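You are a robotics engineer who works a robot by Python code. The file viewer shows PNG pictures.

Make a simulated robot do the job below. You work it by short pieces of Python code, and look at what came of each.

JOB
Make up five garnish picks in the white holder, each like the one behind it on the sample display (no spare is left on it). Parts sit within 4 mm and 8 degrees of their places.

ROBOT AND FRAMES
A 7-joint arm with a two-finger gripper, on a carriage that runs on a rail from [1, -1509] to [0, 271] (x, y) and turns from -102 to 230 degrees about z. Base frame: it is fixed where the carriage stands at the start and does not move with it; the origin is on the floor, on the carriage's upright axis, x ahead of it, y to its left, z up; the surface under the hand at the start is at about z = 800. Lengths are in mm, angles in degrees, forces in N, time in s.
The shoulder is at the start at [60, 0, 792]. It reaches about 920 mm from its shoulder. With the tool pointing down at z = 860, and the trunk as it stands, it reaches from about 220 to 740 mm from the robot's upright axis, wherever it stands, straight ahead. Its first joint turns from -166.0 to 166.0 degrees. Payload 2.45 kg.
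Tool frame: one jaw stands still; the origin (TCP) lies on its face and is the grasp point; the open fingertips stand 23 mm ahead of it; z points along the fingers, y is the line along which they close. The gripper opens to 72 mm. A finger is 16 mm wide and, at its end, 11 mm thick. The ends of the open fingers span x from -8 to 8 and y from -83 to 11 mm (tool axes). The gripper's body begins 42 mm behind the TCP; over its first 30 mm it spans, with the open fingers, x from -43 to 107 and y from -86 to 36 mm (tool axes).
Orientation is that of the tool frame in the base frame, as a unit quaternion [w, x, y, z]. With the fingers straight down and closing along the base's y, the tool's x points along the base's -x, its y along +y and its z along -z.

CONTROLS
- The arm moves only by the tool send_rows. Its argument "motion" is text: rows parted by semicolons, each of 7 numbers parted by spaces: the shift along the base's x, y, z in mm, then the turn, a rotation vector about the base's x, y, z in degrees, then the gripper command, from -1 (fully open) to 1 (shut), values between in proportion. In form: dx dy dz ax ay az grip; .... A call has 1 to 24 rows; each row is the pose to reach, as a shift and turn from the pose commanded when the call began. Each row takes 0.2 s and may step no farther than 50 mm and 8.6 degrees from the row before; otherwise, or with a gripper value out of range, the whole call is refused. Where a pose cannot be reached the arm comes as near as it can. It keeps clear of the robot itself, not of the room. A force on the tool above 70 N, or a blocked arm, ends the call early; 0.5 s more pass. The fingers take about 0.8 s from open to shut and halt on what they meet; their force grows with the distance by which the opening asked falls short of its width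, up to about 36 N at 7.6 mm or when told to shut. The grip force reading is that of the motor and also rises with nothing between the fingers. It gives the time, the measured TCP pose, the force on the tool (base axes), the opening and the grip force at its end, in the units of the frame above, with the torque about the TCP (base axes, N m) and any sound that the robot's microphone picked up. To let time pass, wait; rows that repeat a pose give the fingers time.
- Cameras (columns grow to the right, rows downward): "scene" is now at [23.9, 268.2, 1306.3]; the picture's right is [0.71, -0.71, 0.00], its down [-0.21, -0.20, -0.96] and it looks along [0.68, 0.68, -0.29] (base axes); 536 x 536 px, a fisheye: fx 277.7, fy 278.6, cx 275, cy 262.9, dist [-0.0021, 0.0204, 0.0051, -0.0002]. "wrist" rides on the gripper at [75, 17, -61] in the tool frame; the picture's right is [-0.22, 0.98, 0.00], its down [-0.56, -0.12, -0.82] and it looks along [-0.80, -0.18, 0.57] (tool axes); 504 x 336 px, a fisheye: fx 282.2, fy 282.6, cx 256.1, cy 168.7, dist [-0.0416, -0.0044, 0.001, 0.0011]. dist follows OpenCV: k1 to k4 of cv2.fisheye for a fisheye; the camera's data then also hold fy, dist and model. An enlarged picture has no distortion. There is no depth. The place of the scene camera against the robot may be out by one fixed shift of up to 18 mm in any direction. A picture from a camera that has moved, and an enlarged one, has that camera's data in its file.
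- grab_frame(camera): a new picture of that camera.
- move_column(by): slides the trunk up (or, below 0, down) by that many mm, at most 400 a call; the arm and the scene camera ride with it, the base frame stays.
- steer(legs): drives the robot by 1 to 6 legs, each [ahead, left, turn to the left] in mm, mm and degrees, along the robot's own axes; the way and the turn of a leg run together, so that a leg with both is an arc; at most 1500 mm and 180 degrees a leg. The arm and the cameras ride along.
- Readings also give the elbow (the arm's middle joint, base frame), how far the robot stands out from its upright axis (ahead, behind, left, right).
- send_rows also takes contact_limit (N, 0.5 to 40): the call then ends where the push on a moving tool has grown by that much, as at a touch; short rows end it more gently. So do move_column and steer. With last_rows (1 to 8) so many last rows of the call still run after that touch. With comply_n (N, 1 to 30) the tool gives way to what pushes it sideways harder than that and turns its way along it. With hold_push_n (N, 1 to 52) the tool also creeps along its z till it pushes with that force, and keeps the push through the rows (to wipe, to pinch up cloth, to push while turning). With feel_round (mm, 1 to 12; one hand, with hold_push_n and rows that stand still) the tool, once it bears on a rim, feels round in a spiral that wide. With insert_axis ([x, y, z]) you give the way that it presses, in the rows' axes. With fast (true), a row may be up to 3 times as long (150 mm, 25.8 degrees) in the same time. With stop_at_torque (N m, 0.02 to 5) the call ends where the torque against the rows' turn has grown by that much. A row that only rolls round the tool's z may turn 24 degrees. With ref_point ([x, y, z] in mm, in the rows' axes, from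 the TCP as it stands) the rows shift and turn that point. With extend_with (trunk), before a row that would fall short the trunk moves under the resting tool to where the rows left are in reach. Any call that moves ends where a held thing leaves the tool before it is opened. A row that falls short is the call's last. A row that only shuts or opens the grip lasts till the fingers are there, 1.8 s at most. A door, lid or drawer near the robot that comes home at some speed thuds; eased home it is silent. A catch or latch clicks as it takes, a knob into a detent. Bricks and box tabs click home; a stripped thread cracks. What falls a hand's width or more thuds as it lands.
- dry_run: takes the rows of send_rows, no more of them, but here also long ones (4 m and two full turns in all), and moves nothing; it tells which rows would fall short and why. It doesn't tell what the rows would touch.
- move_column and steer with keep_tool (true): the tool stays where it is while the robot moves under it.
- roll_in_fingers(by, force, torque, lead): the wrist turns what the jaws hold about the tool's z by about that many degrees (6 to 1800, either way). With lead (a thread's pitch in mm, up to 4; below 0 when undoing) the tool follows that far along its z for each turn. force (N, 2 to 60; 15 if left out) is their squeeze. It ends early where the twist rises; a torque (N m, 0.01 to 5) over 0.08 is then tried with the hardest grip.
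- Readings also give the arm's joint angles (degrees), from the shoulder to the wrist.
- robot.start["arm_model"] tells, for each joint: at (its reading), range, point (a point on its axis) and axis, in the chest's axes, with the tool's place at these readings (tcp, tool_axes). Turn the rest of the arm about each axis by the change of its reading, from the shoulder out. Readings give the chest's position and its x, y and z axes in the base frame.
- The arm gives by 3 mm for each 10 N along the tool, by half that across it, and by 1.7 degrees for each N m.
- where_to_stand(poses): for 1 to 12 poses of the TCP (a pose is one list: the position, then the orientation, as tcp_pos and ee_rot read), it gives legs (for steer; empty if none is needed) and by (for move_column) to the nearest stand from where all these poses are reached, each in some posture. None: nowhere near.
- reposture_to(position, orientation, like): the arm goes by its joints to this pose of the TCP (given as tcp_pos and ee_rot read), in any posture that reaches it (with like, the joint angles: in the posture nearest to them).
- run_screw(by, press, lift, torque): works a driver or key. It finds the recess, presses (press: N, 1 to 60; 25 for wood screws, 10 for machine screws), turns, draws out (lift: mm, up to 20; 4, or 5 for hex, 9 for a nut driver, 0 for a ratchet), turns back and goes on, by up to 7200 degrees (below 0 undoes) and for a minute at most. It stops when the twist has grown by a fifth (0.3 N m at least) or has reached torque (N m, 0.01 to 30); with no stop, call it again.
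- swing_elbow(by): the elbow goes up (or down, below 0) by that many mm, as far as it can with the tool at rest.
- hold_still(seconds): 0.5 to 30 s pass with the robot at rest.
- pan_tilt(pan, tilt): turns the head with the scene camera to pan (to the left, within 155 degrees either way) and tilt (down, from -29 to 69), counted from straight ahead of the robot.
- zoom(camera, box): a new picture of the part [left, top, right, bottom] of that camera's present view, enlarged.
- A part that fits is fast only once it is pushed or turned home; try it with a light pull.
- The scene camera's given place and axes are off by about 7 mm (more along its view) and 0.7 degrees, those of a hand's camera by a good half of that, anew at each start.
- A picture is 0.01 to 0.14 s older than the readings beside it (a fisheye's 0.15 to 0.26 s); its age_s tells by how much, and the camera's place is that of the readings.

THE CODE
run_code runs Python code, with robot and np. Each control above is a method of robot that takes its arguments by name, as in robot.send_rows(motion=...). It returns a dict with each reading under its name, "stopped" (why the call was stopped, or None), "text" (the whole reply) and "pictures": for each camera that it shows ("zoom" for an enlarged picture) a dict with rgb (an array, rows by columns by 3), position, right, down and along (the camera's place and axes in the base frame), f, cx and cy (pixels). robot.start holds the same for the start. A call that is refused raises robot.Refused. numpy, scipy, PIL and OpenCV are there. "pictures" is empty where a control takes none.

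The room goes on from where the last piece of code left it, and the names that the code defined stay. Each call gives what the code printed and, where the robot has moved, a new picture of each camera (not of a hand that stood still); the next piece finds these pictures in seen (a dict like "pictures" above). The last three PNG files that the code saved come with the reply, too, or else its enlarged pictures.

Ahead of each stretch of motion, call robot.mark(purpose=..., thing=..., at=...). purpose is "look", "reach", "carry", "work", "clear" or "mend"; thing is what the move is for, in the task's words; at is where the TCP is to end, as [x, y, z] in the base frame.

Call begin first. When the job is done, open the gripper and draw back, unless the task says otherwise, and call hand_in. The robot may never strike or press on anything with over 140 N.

Request:
begin()

```text
The code runs in /workdir/runs/start0.
clock: 0.0
tcp_pos: [490.4, 183.1, 1106.0]
ee_rot: [0.0, 0.001, 1.0, 0.0]
force: [-0.2, -0.4, -0.4]
ft_torque: [0.0, 0.03, 0.0]
grip_width: 72.2
grip_force: 0.0
joint angles: [-22.6, 18.6, 0.9, 56.0, -49.6, 133.4, -25.9]
elbow: [213.5, 62.8, 1166.0]
trunk travel left (down, up): [-275.0, 315.0]
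robot x, y, heading: [-2.1, -3.4, -0.2]
stands out: [550.0, 228.0, 481.0, 1719.0]
chest position: [-0.3, -0.3, 791.7]
chest axes: [[1.0, 0.0, 0.0], [0.0, 1.0, 0.0], [0.0, 0.0, 1.0]]
head pan, tilt: [44.9, 16.9]
at 0 s; pictures: scene, wrist
```

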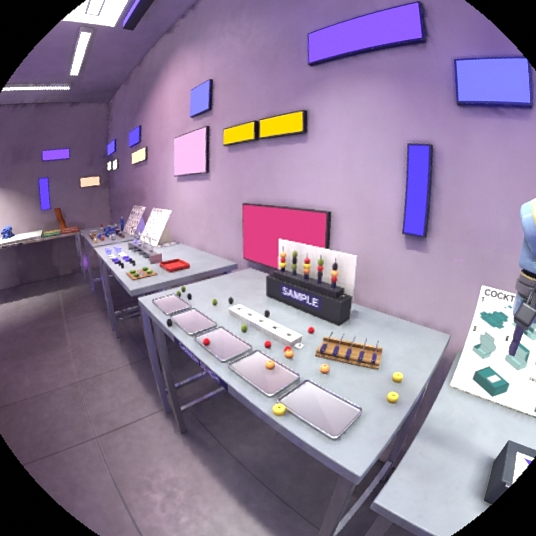

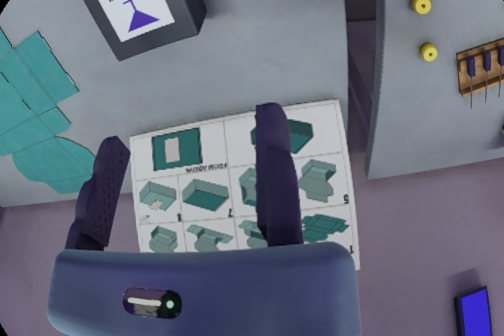

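```python
print(robot.start.keys())
print(robot.start['text'])
print(robot.start['arm_model'])
for k,v in robot.start['pictures'].items():
    print(k,{a:b for a,b in v.items() if a!='rgb'})
import os; print(os.getcwd(), os.listdir('.'))
robot.zoom(camera='scene',box=[140,215,440,515])
robot.zoom(camera='scene',box=[262,230,362,330])
robot.zoom(camera='scene',box=[305,310,405,410])
```

```text
dict_keys(['stopped', 'text', 'clock', 'tcp_pos', 'ee_rot', 'force', 'ft_torque', 'grip_width', 'grip_force', 'joint angles', 'elbow', 'trunk travel left (down, up)', 'robot x, y, heading', 'stands out', 'chest position', 'chest axes', 'head pan, tilt', 'pictures', 'arm_model'])
clock: 0.0
tcp_pos: [490.4, 183.1, 1106.0]
ee_rot: [0.0, 0.001, 1.0, 0.0]
force: [-0.2, -0.4, -0.4]
ft_torque: [0.0, 0.03, 0.0]
grip_width: 72.2
grip_force: 0.0
joint angles: [-22.6, 18.6, 0.9, 56.0, -49.6, 133.4, -25.9]
elbow: [213.5, 62.8, 1166.0]
trunk travel left (down, up): [-275.0, 315.0]
robot x, y, heading: [-2.1, -3.4, -0.2]
stands out: [550.0, 228.0, 481.0, 1719.0]
chest position: [-0.3, -0.3, 791.7]
chest axes: [[1.0, 0.0, 0.0], [0.0, 1.0, 0.0], [0.0, 0.0, 1.0]]
head pan, tilt: [44.9, 16.9]
{'at': [-22.57, 18.57, 0.88, 56.03, -49.58, 133.4, -25.89], 'range': [[-164.0, 164.0], [-84.0, 118.0], [-147.0, 147.0], [2.0, 147.0], [-164.0, 164.0], [-164.0, 164.0], [-172.0, 172.0]], 'point': [[60.0, 0.0, -168.4], [60.0, 0.0, 0.0], [95.8, 14.9, 115.4], [212.6, 64.1, 372.6], [295.2, 99.5, 437.0], [490.3, 183.7, 495.5], [490.4, 183.7, 425.5]], 'axis': [[0.0, 0.0, -1.0], [-0.3839, 0.9234, 0.0], [0.2941, 0.1223, 0.9479], [-0.3973, 0.9177, 0.0049], [0.8853, 0.3818, 0.2656], [0.3792, 0.7786, -0.5], [0.0006, -0.0001, -1.0]], 'slides': [False, False, False, False, False, False, False], 'tcp': [490.4, 183.6, 313.9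], 'tool_axes': [[-1.0, 0.0009, -0.0006], [0.0009, 1.0, -0.0001], [0.0006, -0.0001, -1.0]]}
scene {'position': array([  23.9,  268.2, 1306.3]), 'right': array([ 0.7061, -0.7081,  0.    ]), 'down': array([-0.2054, -0.2048, -0.957 ]), 'along': array([ 0.6777,  0.6757, -0.2901]), 'f': 277.7, 'cx': 275.0, 'cy': 262.9, 'fy': 278.6, 'dist': array([-0.0021,  0.0204,  0.0051, -0.0002]), 'model': 'fisheye', 'age_s': 0.208}
wrist {'position': array([ 415.5,  200.3, 1166.2]), 'right': array([ 2.186e-01,  9.758e-01, -7.000e-04]), 'down': array([ 0.5594, -0.1248,  0.8195]), 'along': array([ 0.7995, -0.1795, -0.5731]), 'f': 282.2, 'cx': 256.1, 'cy': 168.7, 'fy': 282.6, 'dist': array([-0.0416, -0.0044,  0.001 ,  0.0011]), 'model': 'fisheye', 'age_s': 0.235}
/workdir/runs/start0 ['now.json', '.link', '.new', '.mark', '.shown', 'printed.txt', 'pics']
at 0 s; pictures: 002_zoom.png, 003_zoom.png, 004_zoom.png
```

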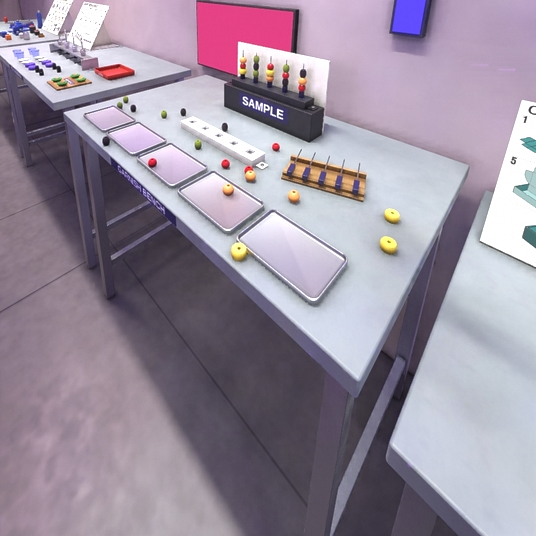

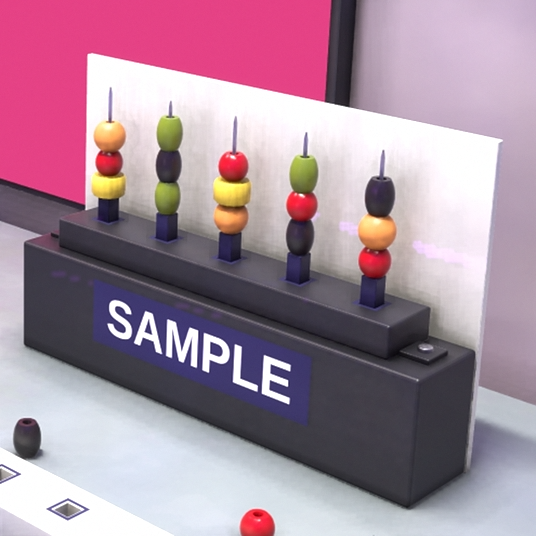

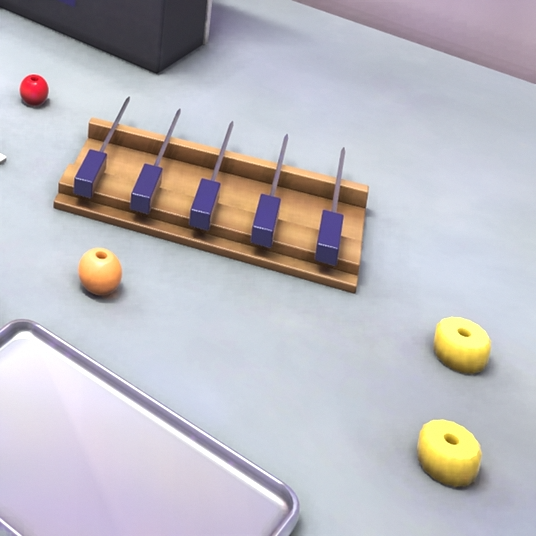

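```python
import cv2, json
from PIL import Image
from scipy.spatial.transform import Rotation as Rot
def ray(c,u,v):
    if c.get('model')=='fisheye':
        K=np.array([[c['f'],0,c['cx']],[0,c['fy'],c['cy']],[0,0,1.]])
        x=(u-c['cx'])/c['f'];y=(v-c['cy'])/c['fy']; td=np.hypot(x,y); t=td; k=c['dist']
        for i in range(20):
            f=t*(1+k[0]*t**2+k[1]*t**4+k[2]*t**6+k[3]*t**8)-td
            t-=f/(1+3*k[0]*t**2+5*k[1]*t**4+7*k[2]*t**6+9*k[3]*t**8)
        d=np.array([x/max(td,1e-9)*np.sin(t),y/max(td,1e-9)*np.sin(t),np.cos(t)])
    else:
        d=np.array([(u-c['cx'])/c['f'],(v-c['cy'])/c.get('fy',c['f']),1.])
    w=d[0]*np.array(c['right'])+d[1]*np.array(c['down'])+d[2]*np.array(c['along'])
    return w/np.linalg.norm(w)
def hit(c,u,v,z):
    d=ray(c,u,v);p=np.array(c['position']);return p+d*(z-p[2])/d[2]
def proj(c,P):
    P=np.array(P,float)-np.array(c['position'])
    x,y,z=P@np.array(c['right']),P@np.array(c['down']),P@np.array(c['along'])
    if c.get('model')=='fisheye':
        r=np.hypot(x,y);t=np.arctan2(r,z);k=c['dist'];td=t*(1+k[0]*t**2+k[1]*t**4+k[2]*t**6+k[3]*t**8)
        return np.array([c['cx']+c['f']*td*x/r,c['cy']+c['fy']*td*y/r])
    return np.array([c['cx']+c['f']*x/z,c['cy']+c.get('fy',c['f'])*y/z])
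S0=robot.start['pictures']['scene']
np.set_printoptions(precision=1,suppress=True)
for n,(u,v) in dict(c1=(366,473),c2=(448,334),c3=(138,298),c4=(236,269),hl=(231,311),hr=(300,343),rack=(349,353),y1=(397,378),y2=(392,398),y3=(279,410),bl=(169,323),g=(183,289),samp=(308,313)).items():
    print(n,hit(S0,u,v,800))
z1=robot.zoom(camera='scene',box=[150,270,250,370])['pictures']['zoom']
z2=robot.zoom(camera='scene',box=[225,285,325,385])['pictures']['zoom']
z3=robot.zoom(camera='scene',box=[230,340,330,440])['pictures']['zoom']
print({a:b for a,b in z1.items() if a!='rgb'})
```

```text
c1 [345.8 341.6 800. ]
c2 [1017.6  350.7  800. ]
c3 [ 345.1 1503.6  800. ]
c4 [ 956.7 1523.1  800. ]
hl [ 606.6 1100.9  800. ]
hr [625.9 752.7 800. ]
rack [684.  599.3 800. ]
y1 [662.9 422.1 800. ]
y2 [578.3 399.2 800. ]
y3 [364.  593.9 800. ]
bl [ 363.1 1177.6  800. ]
g [ 570.6 1456.5  800. ]
samp [813.9 870.2 800. ]
{'position': array([  23.9,  268.2, 1306.3]), 'right': array([ 0.7, -0.7,  0. ]), 'down': array([-0.2, -0.2, -1. ]), 'along': array([ 0.7,  0.7, -0.3]), 'f': 1277.0, 'cx': 651.1, 'cy': -26.6, 'age_s': 0.208}
at 0 s; pictures: 005_zoom.png, 006_zoom.png, 007_zoom.png
```

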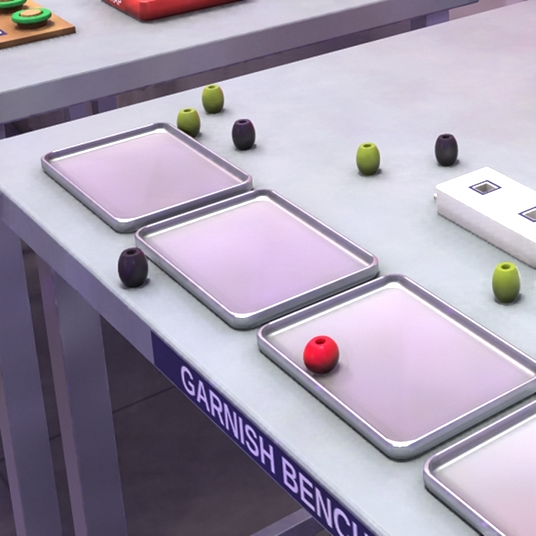

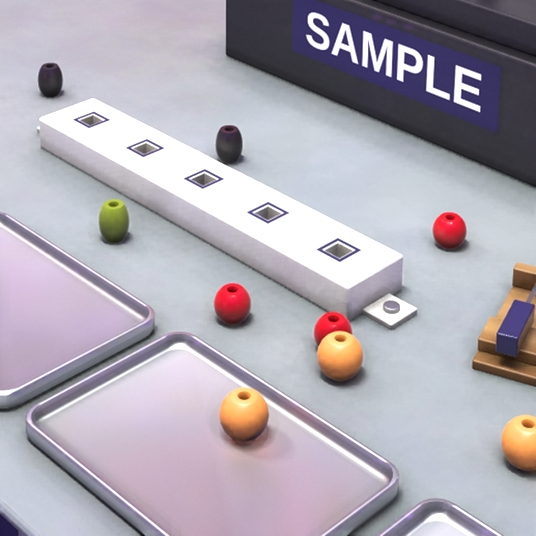

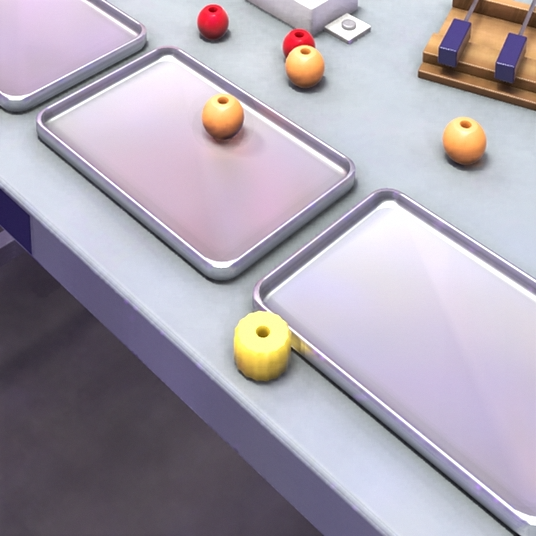

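```python
W0=robot.start['pictures']['wrist']
def tri(obs):
    A=np.zeros((3,3));b=np.zeros(3)
    for c,u,v in obs:
        d=ray(c,u,v);M=np.eye(3)-np.outer(d,d);A+=M;b+=M@np.array(c['position'])
    P=np.linalg.solve(A,b)
    return P,[round(float(np.linalg.norm(np.cross(P-np.array(c['position']),ray(c,u,v)))),1) for c,u,v in obs]
print(tri([(S0,397,377),(W0,429,52)]))
print(tri([(S0,392,397),(W0,421,6)]))
for p in ([615,930,900],[570,1450,830],[660,420,830],[364,594,830]):
    try:
        print(p,robot.where_to_stand(poses=[p+[0,0,1,0]])['text'])
    except Exception as e: print(e)
robot.zoom(camera='wrist',box=[370,0,504,134])
```

```text
(array([644.2, 420.3, 821.1]), [3.3, 3.3])
(array([565.4, 398.6, 817.3]), [2.7, 2.7])
[615, 930, 900] legs: None
by: None
[570, 1450, 830] legs: None
by: None
[660, 420, 830] legs: [[-0.1, 268.2, 0.0]]
by: 200.0
[364, 594, 830] legs: [[-0.1, 150.0, 0.0]]
by: 0.0
at 0 s; pictures: scene, wrist, 012_zoom.png
```

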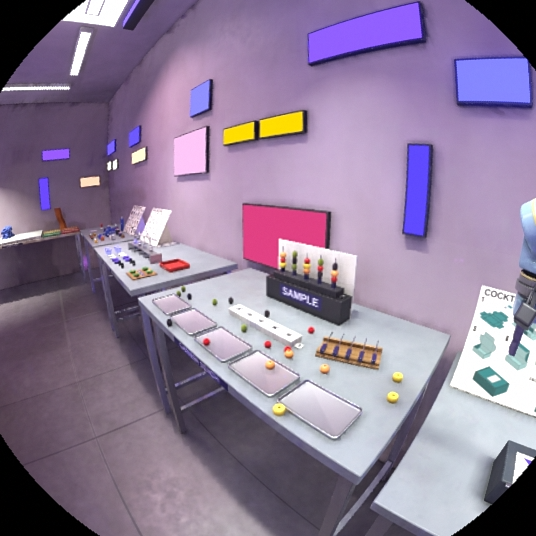

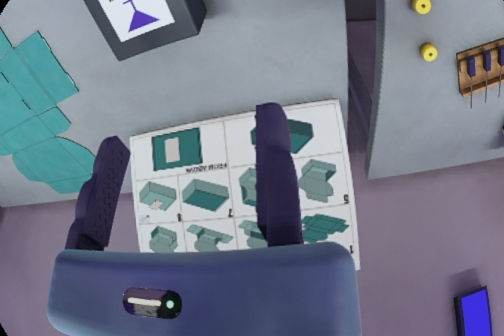

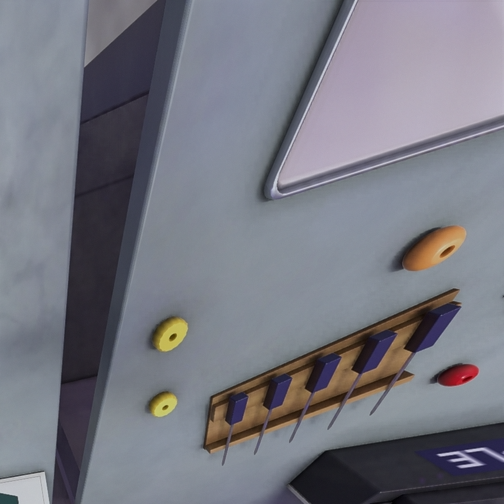

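```python
robot.mark(purpose='look',thing='benches along the rail',at=[490,183,1106])
r=robot.pan_tilt(pan=-45,tilt=25)
print(r['text'])
```

```text
clock: 2.0
tcp_pos: [490.4, 183.1, 1106.0]
ee_rot: [0.0, 0.001, 1.0, 0.0]
force: [0.4, 0.8, 0.7]
ft_torque: [-0.02, 0.0, 0.0]
grip_width: 72.2
grip_force: 0.1
joint angles: [-22.6, 18.6, 0.9, 56.0, -49.6, 133.4, -25.9]
elbow: [213.5, 62.8, 1166.0]
trunk travel left (down, up): [-275.0, 315.0]
robot x, y, heading: [-2.1, -3.4, -0.2]
stands out: [550.0, 228.0, 481.0, 1719.0]
chest position: [-0.3, -0.3, 791.7]
chest axes: [[1.0, 0.0, 0.0], [0.0, 1.0, 0.0], [0.0, 0.0, 1.0]]
head pan, tilt: [-45.0, 25.0]
at 2 s; pictures: scene, wrist
```

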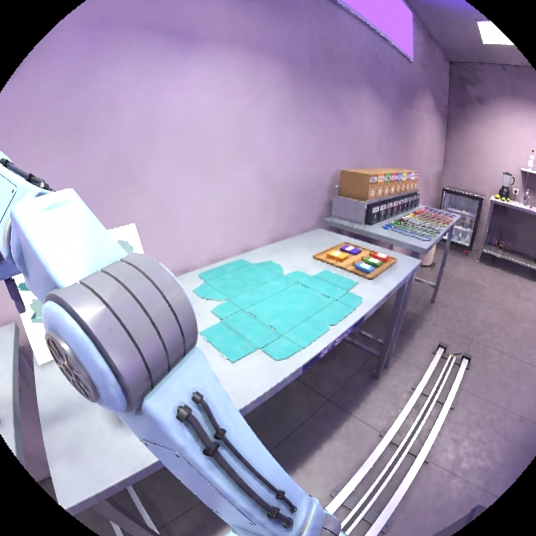

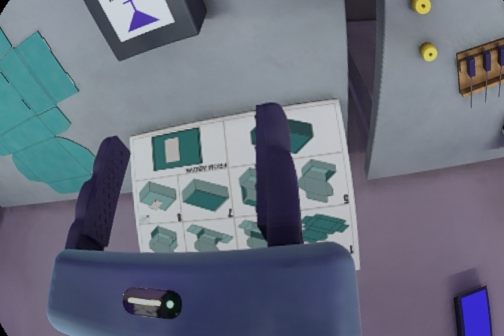

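```python
SR=seen['scene']
robot.mark(purpose='look',thing='benches on the other side of the rail',at=[490,183,1106])
r=robot.pan_tilt(pan=-145,tilt=25)
print(r['text'])
```

```text
clock: 4.2
tcp_pos: [490.4, 183.1, 1106.0]
ee_rot: [0.0, 0.001, 1.0, 0.0]
force: [0.0, -0.1, -0.6]
ft_torque: [0.02, -0.01, 0.02]
grip_width: 72.2
grip_force: 0.1
joint angles: [-22.6, 18.6, 0.9, 56.0, -49.6, 133.4, -25.9]
elbow: [213.5, 62.8, 1166.0]
trunk travel left (down, up): [-275.0, 315.0]
robot x, y, heading: [-2.1, -3.4, -0.2]
stands out: [550.0, 228.0, 481.0, 1719.0]
chest position: [-0.3, -0.3, 791.7]
chest axes: [[1.0, 0.0, 0.0], [0.0, 1.0, 0.0], [0.0, 0.0, 1.0]]
head pan, tilt: [-145.0, 25.0]
at 4 s; pictures: scene, wrist
```

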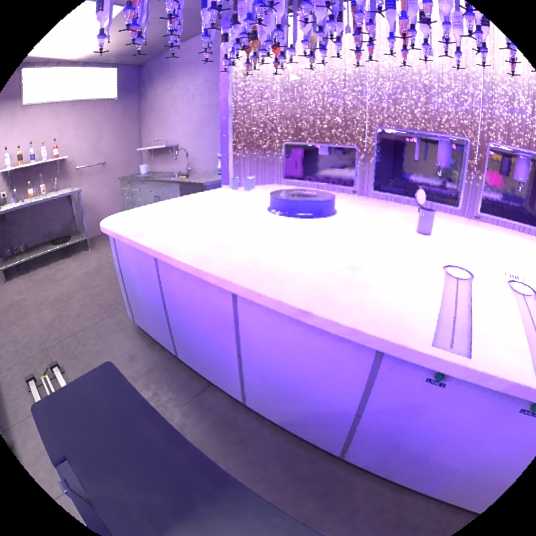

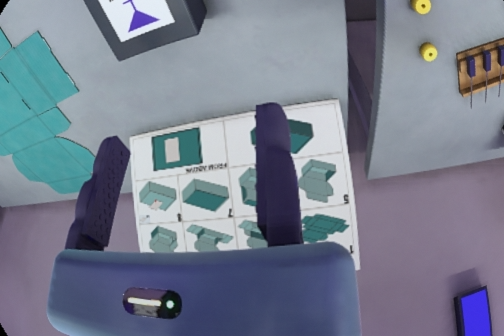

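```python
SB=seen['scene']
print({a:b for a,b in SR.items() if a!='rgb'})
print({a:b for a,b in SB.items() if a!='rgb'})
print('rail end',hit(SR,455,352,30), hit(SB,46,372,30))
for n,(u,v) in dict(a=(60,508),b=(421,259),c=(336,228),board=(355,262),n1=(420,249),n2=(461,214)).items(): print(n,hit(SR,u,v,800))
Image.fromarray(SR['rgb'][150:400,280:530]).resize((1000,1000),Image.LANCZOS).save('a.png')
Image.fromarray(SB['rgb'][130:330,80:536]).resize((1368,600),Image.LANCZOS).save('b.png')
for legs in ([615,800,900],[615,870,900],[600,600,850]):
  for q in ([0,0,1,0],[0.5,0.5,0.5,0.5],[0.271,0.271,0.653,0.653]):
    print(legs,q,robot.where_to_stand(poses=[legs+q])['text'].replace('\n',' '))
```

```text
{'position': array([  22. ,  102.7, 1289.5]), 'right': array([-0.7, -0.7,  0. ]), 'down': array([-0.3,  0.3, -0.9]), 'along': array([ 0.6, -0.6, -0.4]), 'f': 277.7, 'cx': 275.0, 'cy': 262.9, 'fy': 278.6, 'dist': array([-0.,  0.,  0., -0.]), 'model': 'fisheye', 'age_s': 0.198}
{'position': array([-154.9,  118.1, 1289.5]), 'right': array([-0.6,  0.8,  0. ]), 'down': array([ 0.3,  0.2, -0.9]), 'along': array([-0.7, -0.5, -0.4]), 'f': 277.7, 'cx': 275.0, 'cy': 262.9, 'fy': 278.6, 'dist': array([-0.,  0.,  0., -0.]), 'model': 'fisheye', 'age_s': 0.198}
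rail end [  -26.4 -1654.4    30. ] [  -19.4 -1704.4    30. ]
a [325.9 317.7 800. ]
b [  304.6 -1159.5   800. ]
c [  852.1 -1232.    800. ]
board [ 526.2 -888.9  800. ]
n1 [  351.2 -1292.1   800. ]
n2 [  315.2 -2551.3   800. ]
[615, 800, 900] [0, 0, 1, 0] legs: None by: None
[615, 800, 900] [0.5, 0.5, 0.5, 0.5] legs: [[-0.1, 268.2, 0.0]] by: 100.0
[615, 800, 900] [0.271, 0.271, 0.653, 0.653] legs: [[-0.1, 268.2, 0.0]] by: 100.0
[615, 870, 900] [0, 0, 1, 0] legs: None by: None
[615, 870, 900] [0.5, 0.5, 0.5, 0.5] legs: [[-0.1, 268.2, 0.0], [0.0, 0.0, 15.0]] by: 100.0
[615, 870, 900] [0.271, 0.271, 0.653, 0.653] legs: [[-0.1, 268.2, 0.0]] by: 100.0
[600, 600, 850] [0, 0, 1, 0] legs: [[-0.1, 268.2, 0.0]] by: 200.0
[600, 600, 850] [0.5, 0.5, 0.5, 0.5] legs: [[-0.1, 150.0, 0.0]] by: 0.0
[600, 600, 850] [0.271, 0.271, 0.653, 0.653] legs: [[0.0, 75.4, 0.0]] by: 0.0
at 4 s; pictures: scene, wrist, a.png, b.png
```

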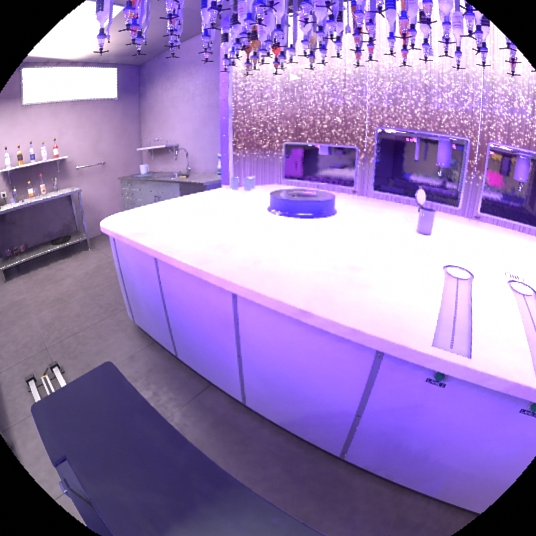

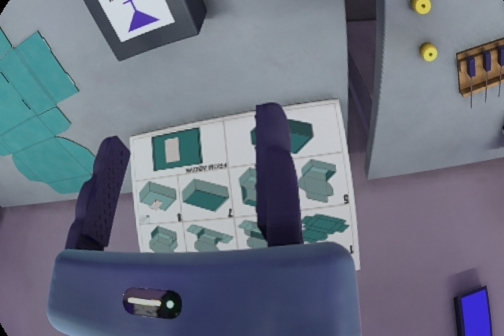

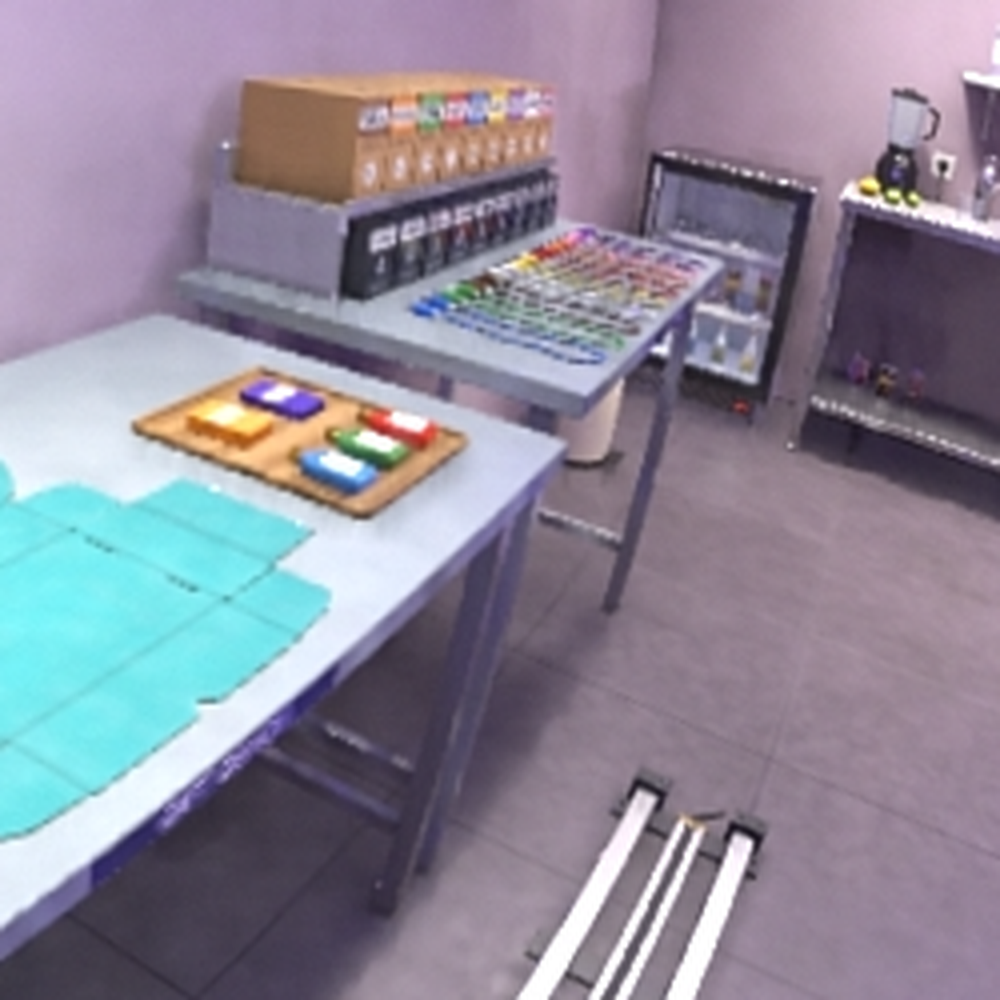

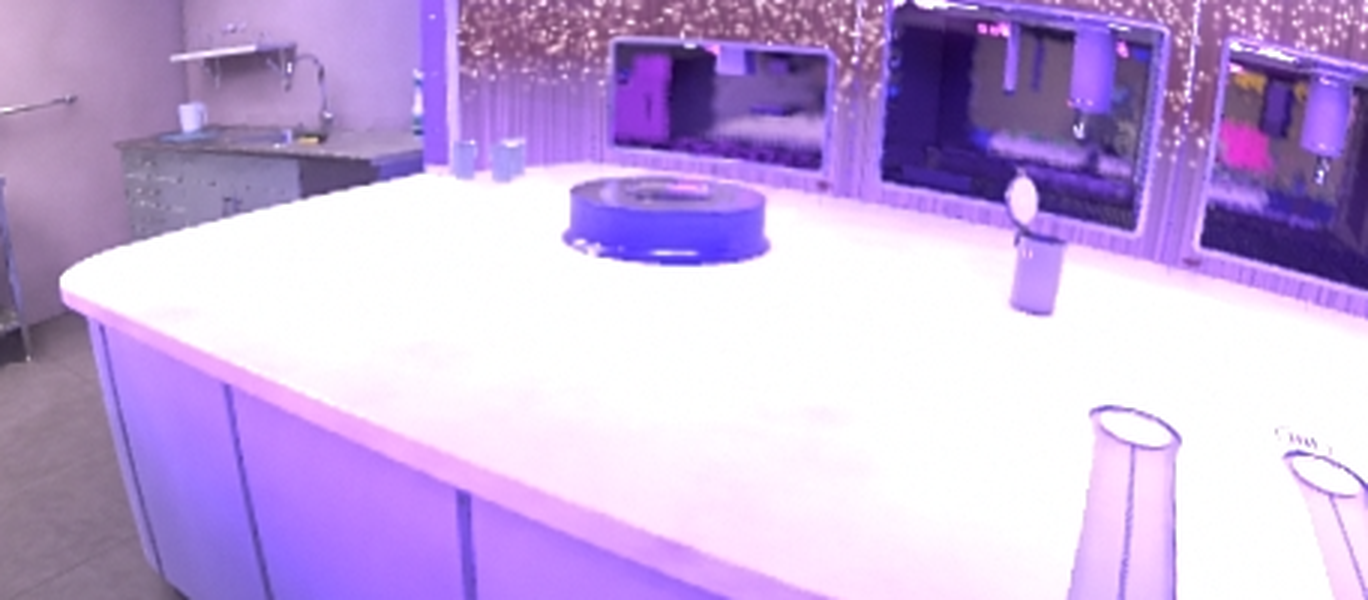

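```python
robot.mark(purpose='reach',thing='garnish bench',at=[490,1050,1106])
r=robot.pan_tilt(pan=45,tilt=32)
r=robot.steer(legs=[[0,870,0]])
print(r['text'])
```

```text
clock: 11.9
tcp_pos: [487.9, 454.0, 1106.8]
ee_rot: [0.0, -0.004, 1.0, 0.0]
force: [-0.3, 0.5, -0.2]
ft_torque: [-0.01, 0.0, -0.03]
grip_width: 72.2
grip_force: 0.2
joint angles: [-22.6, 18.6, 0.9, 56.0, -49.6, 133.4, -25.9]
elbow: [212.6, 333.5, 1168.1]
trunk travel left (down, up): [-275.0, 315.0]
robot x, y, heading: [-0.7, 268.0, 0.6]
stands out: [550.0, 228.0, 284.0, 1988.0]
chest position: [0.7, 267.2, 791.4]
chest axes: [[1.0, 0.0086, 0.0], [-0.0086, 1.0, 0.0], [0.0, 0.0, 1.0]]
head pan, tilt: [45.0, 31.9]
cut short: leg 1
at 12 s; pictures: scene, wrist
```

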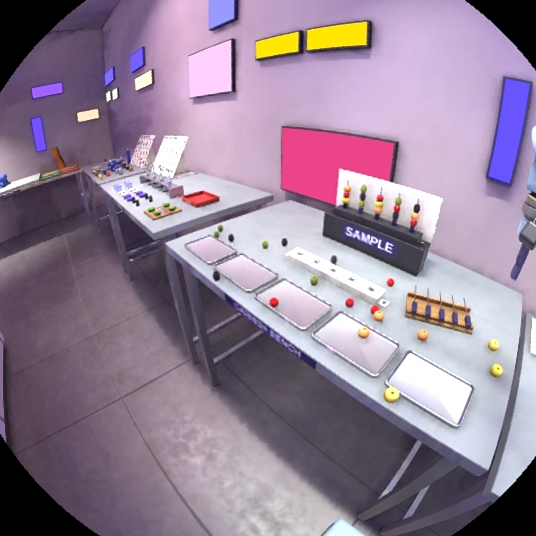

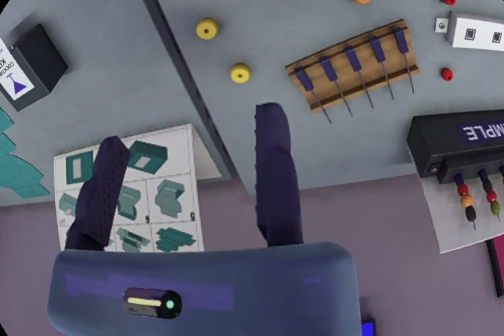

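```python
S1=seen['scene'];W1=seen['wrist']
print({a:b for a,b in S1.items() if a!='rgb'})
y1=robot.zoom(camera='scene',box=[200,210,300,310])['pictures']['zoom']
y2=robot.zoom(camera='scene',box=[280,220,400,340])['pictures']['zoom']
y3=robot.zoom(camera='scene',box=[380,280,510,410])['pictures']['zoom']
```

```text
{'position': array([  16.5,  531.6, 1275.8]), 'right': array([ 0.7, -0.7,  0. ]), 'down': array([-0.4, -0.4, -0.8]), 'along': array([ 0.6,  0.6, -0.5]), 'f': 277.7, 'cx': 275.0, 'cy': 262.9, 'fy': 278.6, 'dist': array([-0.,  0.,  0., -0.]), 'model': 'fisheye', 'age_s': 0.208}
at 12 s; pictures: 031_zoom.png, 032_zoom.png, 033_zoom.png
```

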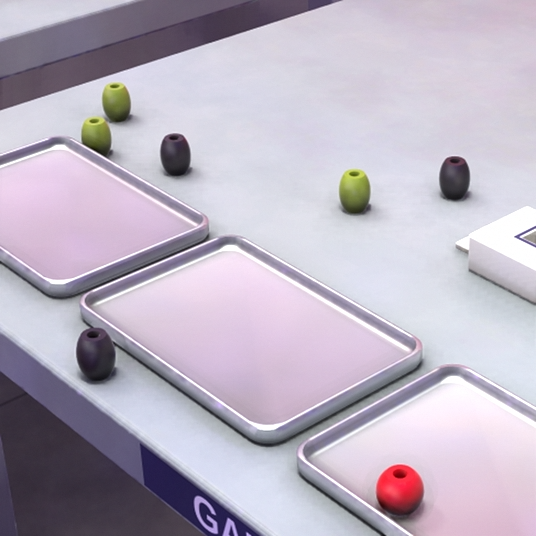

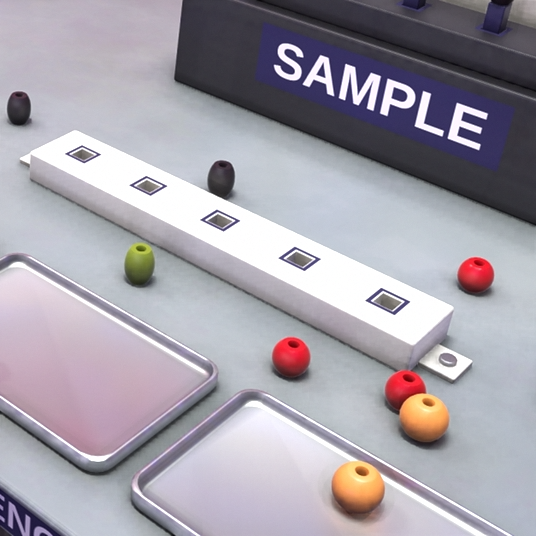

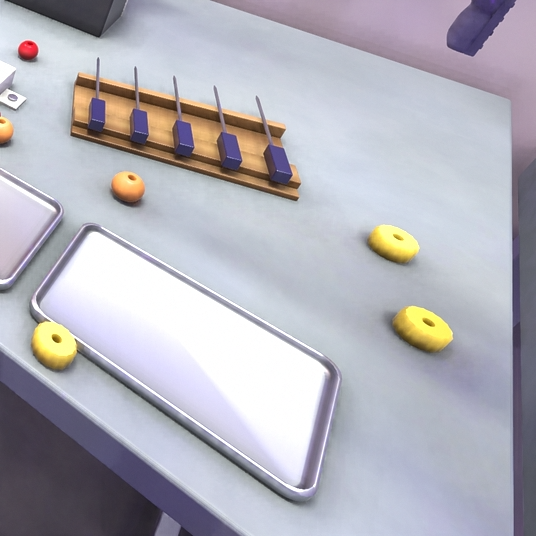

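```python
O={}
O['G4']=[(z1,212,99),(y1,116,102)]
O['G3']=[(z1,188,122),(y1,96,136)]
O['K4']=[(z1,243,134),(y1,175,154)]
O['G2']=[(z1,368,158),(y1,354,190)]
O['K3']=[(z1,446,150),(y1,454,177),(y2,18,108),(z2,50,79)]
O['K2']=[(z1,132,267),(y1,96,353)]
O['R_tray']=[(z1,321,354),(y1,400,489)]
O['G1']=[(z1,506,282),(z2,114,220),(y2,139,264)]
O['K1']=[(z2,229,143),(y2,220,179)]
O['R_a']=[(z2,232,303),(y2,291,357)]
O['R_b']=[(z2,333,330),(y2,405,389)]
O['R_c']=[(z2,449,230),(y2,476,274),(W1,447,74)]
O['O_a']=[(z2,340,356),(y2,424,417)]
O['O_tray']=[(z2,244,413),(y2,358,487)]
O['O_c']=[(z3,465,141),(y3,128,187)]
O['Y_a']=[(z3,263,346),(y3,54,345)]
O['Y_b']=[(y3,423,329),(W1,206,29),(S0,392,397)]
O['Y_c']=[(y3,394,244),(W1,240,73),(S0,397,377)]
for i,(a,b) in enumerate(zip([(92,119),(145,147),(205,179),(267,212),(339,249)],[(83,154),(148,185),(219,220),(299,258),(387,300)])):
    O['H%d'%(i+1)]=[(z2,)+a,(y2,)+b]
O['H5'].append((W1,470,34));O['H4'].append((W1,496,38))
Pz={}
for k,o in O.items():
    P,e=tri(o);Pz[k]=P
    zz=825 if k[0]=='H' else 813
    Q=np.mean([hit(c,u,v,zz) for c,u,v in o],0)
    print(k,P,e,'plane',Q,'dist',round(np.hypot(Q[0],Q[1]-268)))
```

```text
G4 [ 502.3 1304.6  864. ] [0.8, 0.8] plane [ 560.1 1412.2  813. ] dist 1274
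G3 [ 462.8 1270.1  864.2] [0.7, 0.7] plane [ 516.1 1374.   813. ] dist 1220
K4 [ 485.1 1215.6  863.1] [0.6, 0.6] plane [ 539.6 1310.5  813. ] dist 1174
G2 [ 535.4 1103.5  861.3] [0.7, 0.7] plane [ 593.4 1181.9  813. ] dist 1090
K3 [ 591.5 1073.6  860.3] [1.2, 1.0, 0.6, 0.4] plane [ 654.5 1147.1  813. ] dist 1096
K2 [ 322.7 1064.2  863.7] [0.7, 0.7] plane [ 358.6 1142.5  813. ] dist 945
R_tray [358.4 882.5 863.6] [0.5, 0.5] plane [398.5 939.1 813. ] dist 780
G1 [493.2 873.  860.3] [0.5, 0.1, 0.5] plane [544.5 928.7 813. ] dist 856
K1 [617.8 898.8 859.3] [0.3, 0.3] plane [681.9 951.8 813. ] dist 966
R_a [485.6 757.1 858.7] [0.5, 0.5] plane [534.9 794.3 813. ] dist 750
R_b [506.4 698.4 859.3] [0.4, 0.4] plane [558.6 729.9 813. ] dist 725
R_c [666.9 731.4 839.7] [8.0, 3.4, 5.4] plane [699.2 751.5 813. ] dist 850
O_a [492.5 680.5 859.4] [0.8, 0.8] plane [543.3 710.  813. ] dist 700
O_tray [418.5 678.1 864.7] [0.2, 0.2] plane [466.9 711.3 813. ] dist 644
O_c [505.8 569.8 858.9] [0.5, 0.5] plane [557.5 587.2 813. ] dist 642
Y_a [326.3 556.4 857.4] [0.4, 0.4] plane [357.8 572.  813. ] dist 469
Y_b [545.2 381.7 840.3] [6.6, 9.7, 10.8] plane [569.1 377.7 813. ] dist 580
Y_c [622.4 404.3 842.1] [6.7, 9.2, 9.6] plane [653.7 401.7 813. ] dist 667
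H1 [557.8 976.9 871.8] [0.5, 0.5] plane [ 617.9 1040.8  825. ] dist 989
H2 [556.4 916.9 872.5] [0.7, 0.7] plane [617.3 974.9 825. ] dist 939
H3 [559.5 860.  869. ] [0.7, 0.7] plane [615.9 907.4 825. ] dist 888
H4 [585.  816.4 849.6] [8.6, 3.8, 5.1] plane [610.8 840.7 825. ] dist 837
H5 [582.3 752.  851.8] [7.8, 3.3, 4.9] plane [610.2 774.2 825. ] dist 793
at 12 s; pictures: none, as the robot has not moved
```

```python
print(tri([(W0,429,52),(W1,240,73)]))
print(tri([(W0,421,6),(W1,206,29)]))
print(tri([(S0,397.5,377),(S1,494,344)]))
print(tri([(S0,392.5,397),(S1,496.5,370)]))
print(tri([(S1,494,344),(W1,240,73)]))
print(tri([(S1,496.5,370),(W1,206,29)]))
for c in (S0,S1,W0,W1): print(np.round(c['position'],1).tolist(),np.round(c['right'],4).tolist(),np.round(c['down'],4).tolist(),np.round(c['along'],4).tolist())
w1=robot.zoom(camera='wrist',box=[180,0,280,100])['pictures']['zoom']
w2=robot.zoom(camera='wrist',box=[280,0,430,150])['pictures']['zoom']
print({a:b for a,b in w2.items() if a!='rgb'})
Image.fromarray(np.hstack([W0['rgb'],W1['rgb']])).resize((2016,672),Image.LANCZOS).save('a.png')
Image.fromarray(w1['rgb']).save('b.png');Image.fromarray(w2['rgb']).save('c.png')
```

```text
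(array([626.1, 403.6, 852.4]), [0.2, 0.2])
(array([550.3, 380.4, 853.4]), [0.9, 0.9])
(array([593.6, 404.9, 860.4]), [1.6, 1.6])
(array([516. , 384. , 861.3]), [0.7, 0.7])
(array([644.2, 396. , 826. ]), [1.8, 1.8])
(array([562.1, 371.2, 823.9]), [0.6, 0.6])
[23.9, 268.2, 1306.3] [0.7061, -0.7081, 0.0] [-0.2054, -0.2048, -0.957] [0.6777, 0.6757, -0.2901]
[16.5, 531.6, 1275.8] [0.7133, -0.7008, 0.0] [-0.3706, -0.3772, -0.8488] [0.5948, 0.6055, -0.5288]
[415.5, 200.3, 1166.2] [0.2186, 0.9758, -0.0007] [0.5594, -0.1248, 0.8195] [0.7995, -0.1795, -0.5731]
[413.3, 471.6, 1164.9] [0.2102, 0.9777, -0.0005] [0.5611, -0.1202, 0.8189] [0.8006, -0.1724, -0.5739]
{'position': array([ 413.3,  471.6, 1164.9]), 'right': array([ 0.2,  1. , -0. ]), 'down': array([ 0.6, -0.1,  0.8]), 'along': array([ 0.8, -0.2, -0.6]), 'f': 630.4, 'cx': -53.9, 'cy': 542.9, 'age_s': 0.235}
at 12 s; pictures: b.png, c.png
```

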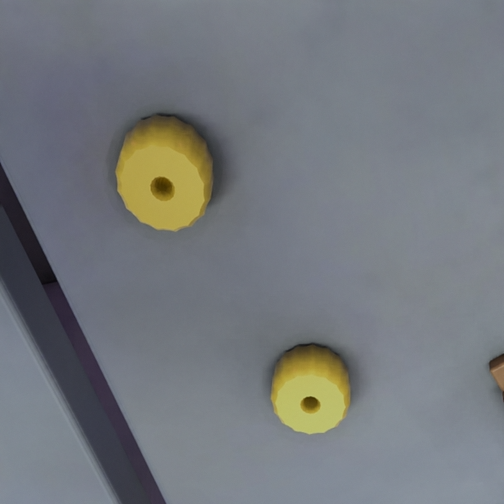

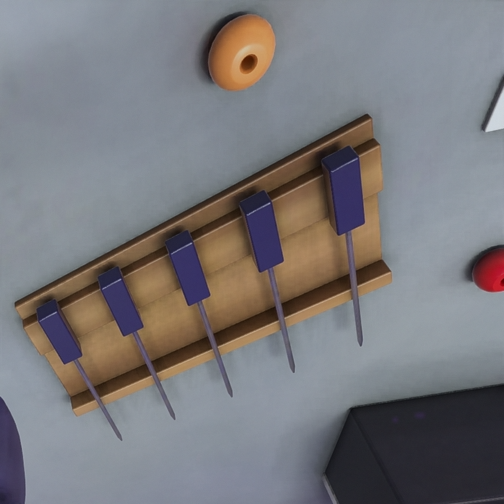

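```python
y4=robot.zoom(camera='scene',box=[335,170,435,270])['pictures']['zoom']
y5=robot.zoom(camera='scene',box=[395,275,485,365])['pictures']['zoom']
y6=robot.zoom(camera='scene',box=[180,205,270,295])['pictures']['zoom']
def up(img,s=2,name='a.png'):
    Image.fromarray(img).resize((int(img.shape[1]*s),int(img.shape[0]*s)),Image.BICUBIC).save(name)
up(y4['rgb'],2,'a.png');up(y5['rgb'],2,'b.png');up(y6['rgb'],2,'c.png')
# kinematic model
AM=robot.start['arm_model']
q_at=np.array(AM['at']);PT=np.array(AM['point']);AX=np.array(AM['axis']);AX/=np.linalg.norm(AX,axis=1)[:,None]
RNG=np.array(AM['range']);T0p=np.array(AM['tcp']);T0R=np.array(AM['tool_axes']).T
def fk(q,full=False):
    R=np.eye(3);t=np.zeros(3);pts=[]
    for i in range(7):
        pts.append(R@PT[i]+t)
        Ri=Rot.from_rotvec(AX[i]*np.radians(q[i]-q_at[i])).as_matrix()
        t=R@(PT[i]-Ri@PT[i])+t;R=R@Ri
    if full: return R@T0p+t,R@T0R,pts
    return R@T0p+t,R@T0R
print(fk([0,90,0,2,0,0,0],True))
print(fk([0,0,0,0,0,0,0],True))
```

```text
(array([972.7,   0.1, -17.7]), array([[-0., -0.,  1.],
       [-0.,  1.,  0.],
       [-1., -0., -0.]]), [array([  60. ,    0. , -168.4]), array([60.,  0., -0.]), array([181.7,   0. ,  -0. ]), array([465.9,   0.1, -38.2]), array([570.9,   0. ,  -3.7]), array([791.2,   0.1, -11.3]), array([861.1,   0.2, -13.7])])
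(array([ 60. ,  -0. , 911.7]), array([[ 1.,  0.,  0.],
       [-0.,  1., -0.],
       [-0.,  0.,  1.]]), [array([  60. ,    0. , -168.4]), array([60.,  0., -0.]), array([ 60. ,   0. , 121.7]), array([ 98.2,   0. , 405.9]), array([ 60. ,   0. , 509.7]), array([ 60. ,   0.1, 730.1]), array([ 60. ,   0.1, 800.1])])
at 12 s; pictures: a.png, b.png, c.png
```

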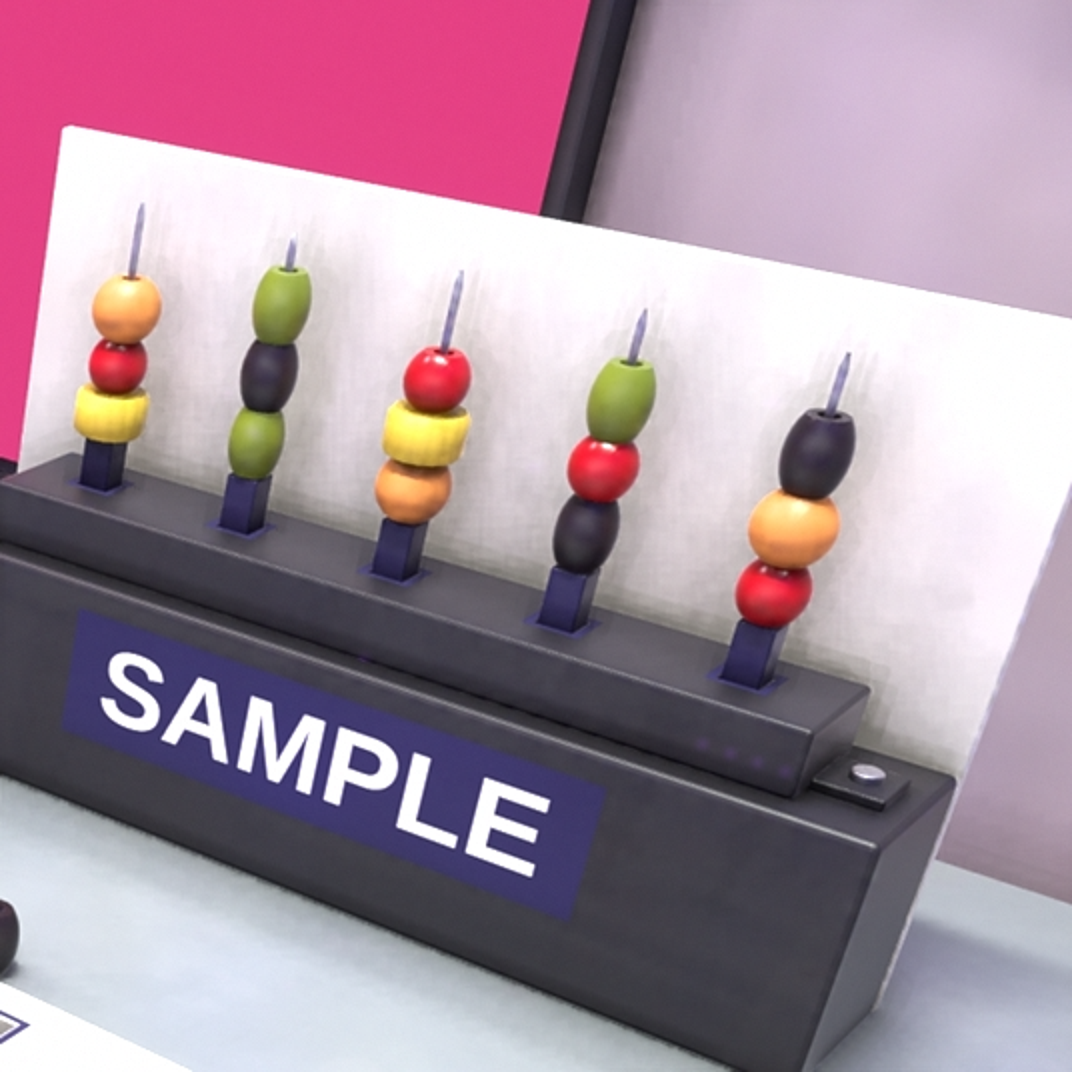

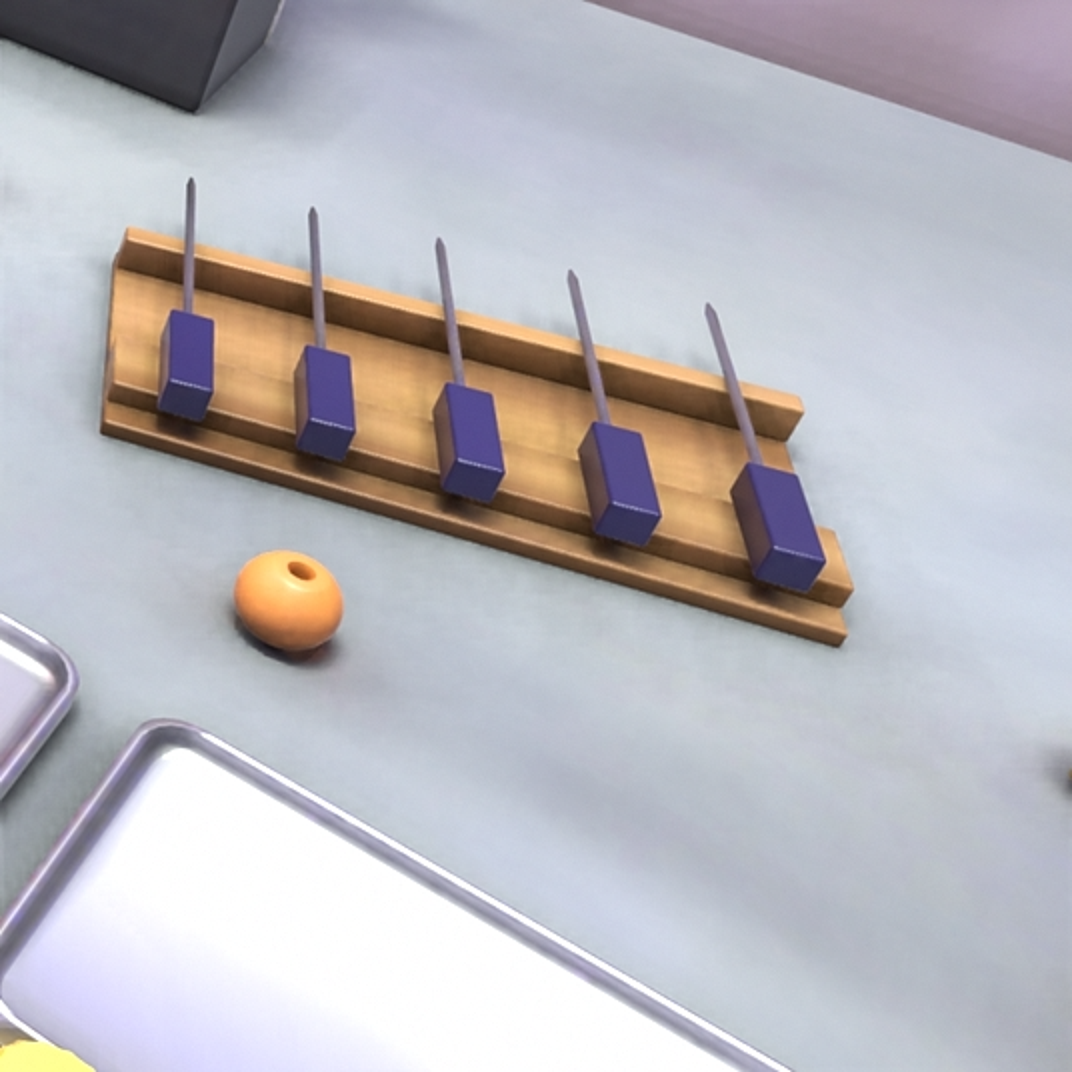

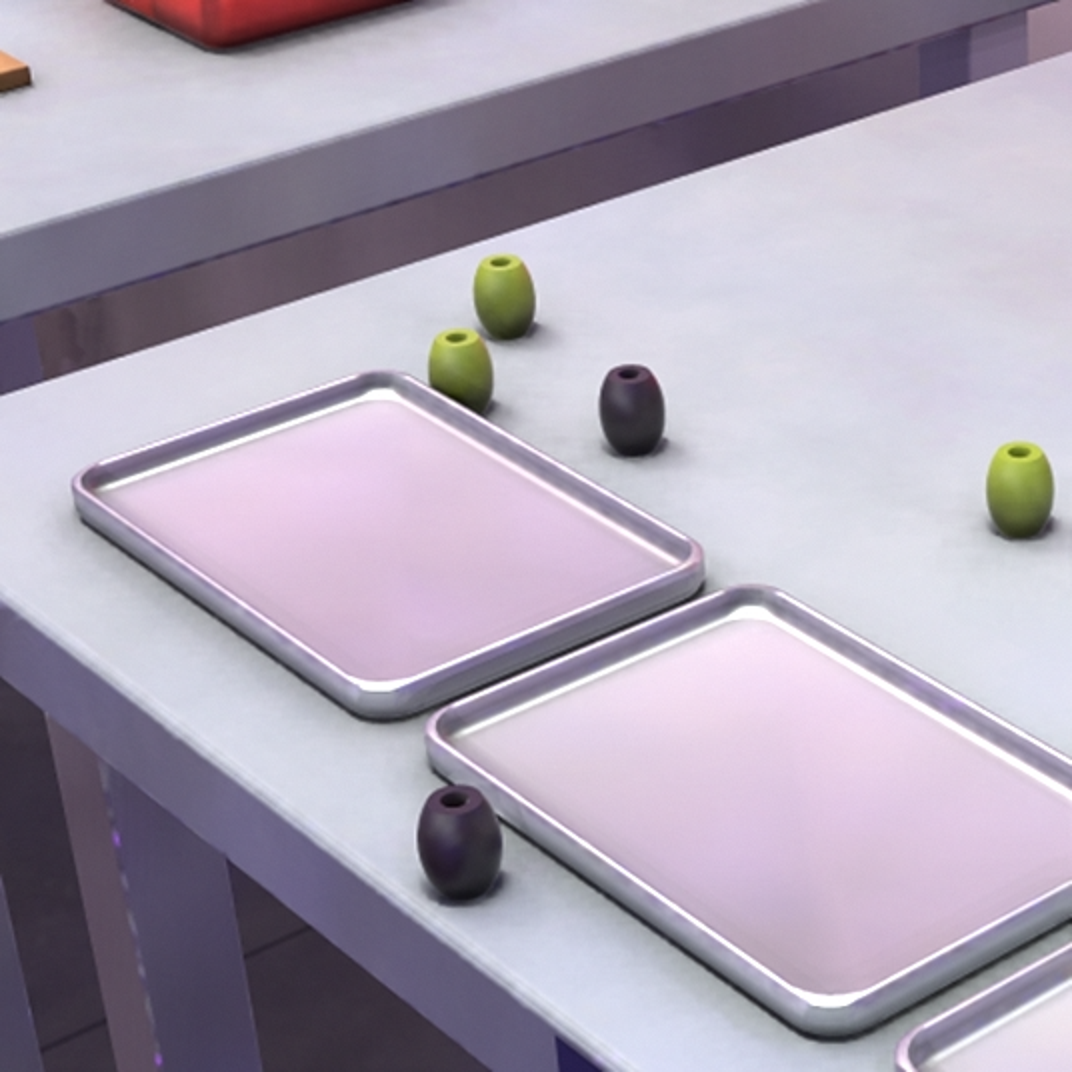

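```python
print(sorted(os.listdir('pics')))
im=Image.open('pics/012_zoom.png');print(im.info)
w3=robot.zoom(camera='wrist',box=[420,0,504,84])['pictures']['zoom']
w4=robot.zoom(camera='wrist',box=[280,15,364,125])['pictures']['zoom']
w5=robot.zoom(camera='wrist',box=[340,10,430,110])['pictures']['zoom']
up(w3['rgb'],2,'a.png');up(w4['rgb'],2,'b.png');up(w5['rgb'],2,'c.png')
print(w4['rgb'].shape,w5['rgb'].shape)
```

```text
['000_scene.json', '000_scene.png', '000_wrist.json', '000_wrist.png', '001_scene.json', '001_scene.png', '001_wrist.json', '001_wrist.png', '002_zoom.json', '002_zoom.png', '003_zoom.json', '003_zoom.png', '004_zoom.json', '004_zoom.png', '005_zoom.json', '005_zoom.png', '006_zoom.json', '006_zoom.png', '007_zoom.json', '007_zoom.png', '012_zoom.json', '012_zoom.png', '013_scene.json', '013_scene.png', '013_wrist.json', '013_wrist.png', '015_scene.json', '015_scene.png', '015_wrist.json', '015_wrist.png', '017_scene.json', '017_scene.png', '017_wrist.json', '017_wrist.png', '027_scene.json', '027_scene.png', '027_wrist.json', '027_wrist.png', '030_scene.json', '030_scene.png', '030_wrist.json', '030_wrist.png', '031_zoom.json', '031_zoom.png', '032_zoom.json', '032_zoom.png', '033_zoom.json', '033_zoom.png', '034_zoom.json', '034_zoom.png', '035_zoom.json', '035_zoom.png', '036_zoom.json', '036_zoom.png', '037_zoom.json', '037_zoom.png', '038_zoom.json', '038_zoom.png']
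{}
(504, 504, 3) (504, 504, 3)
at 12 s; pictures: a.png, b.png, c.png
```

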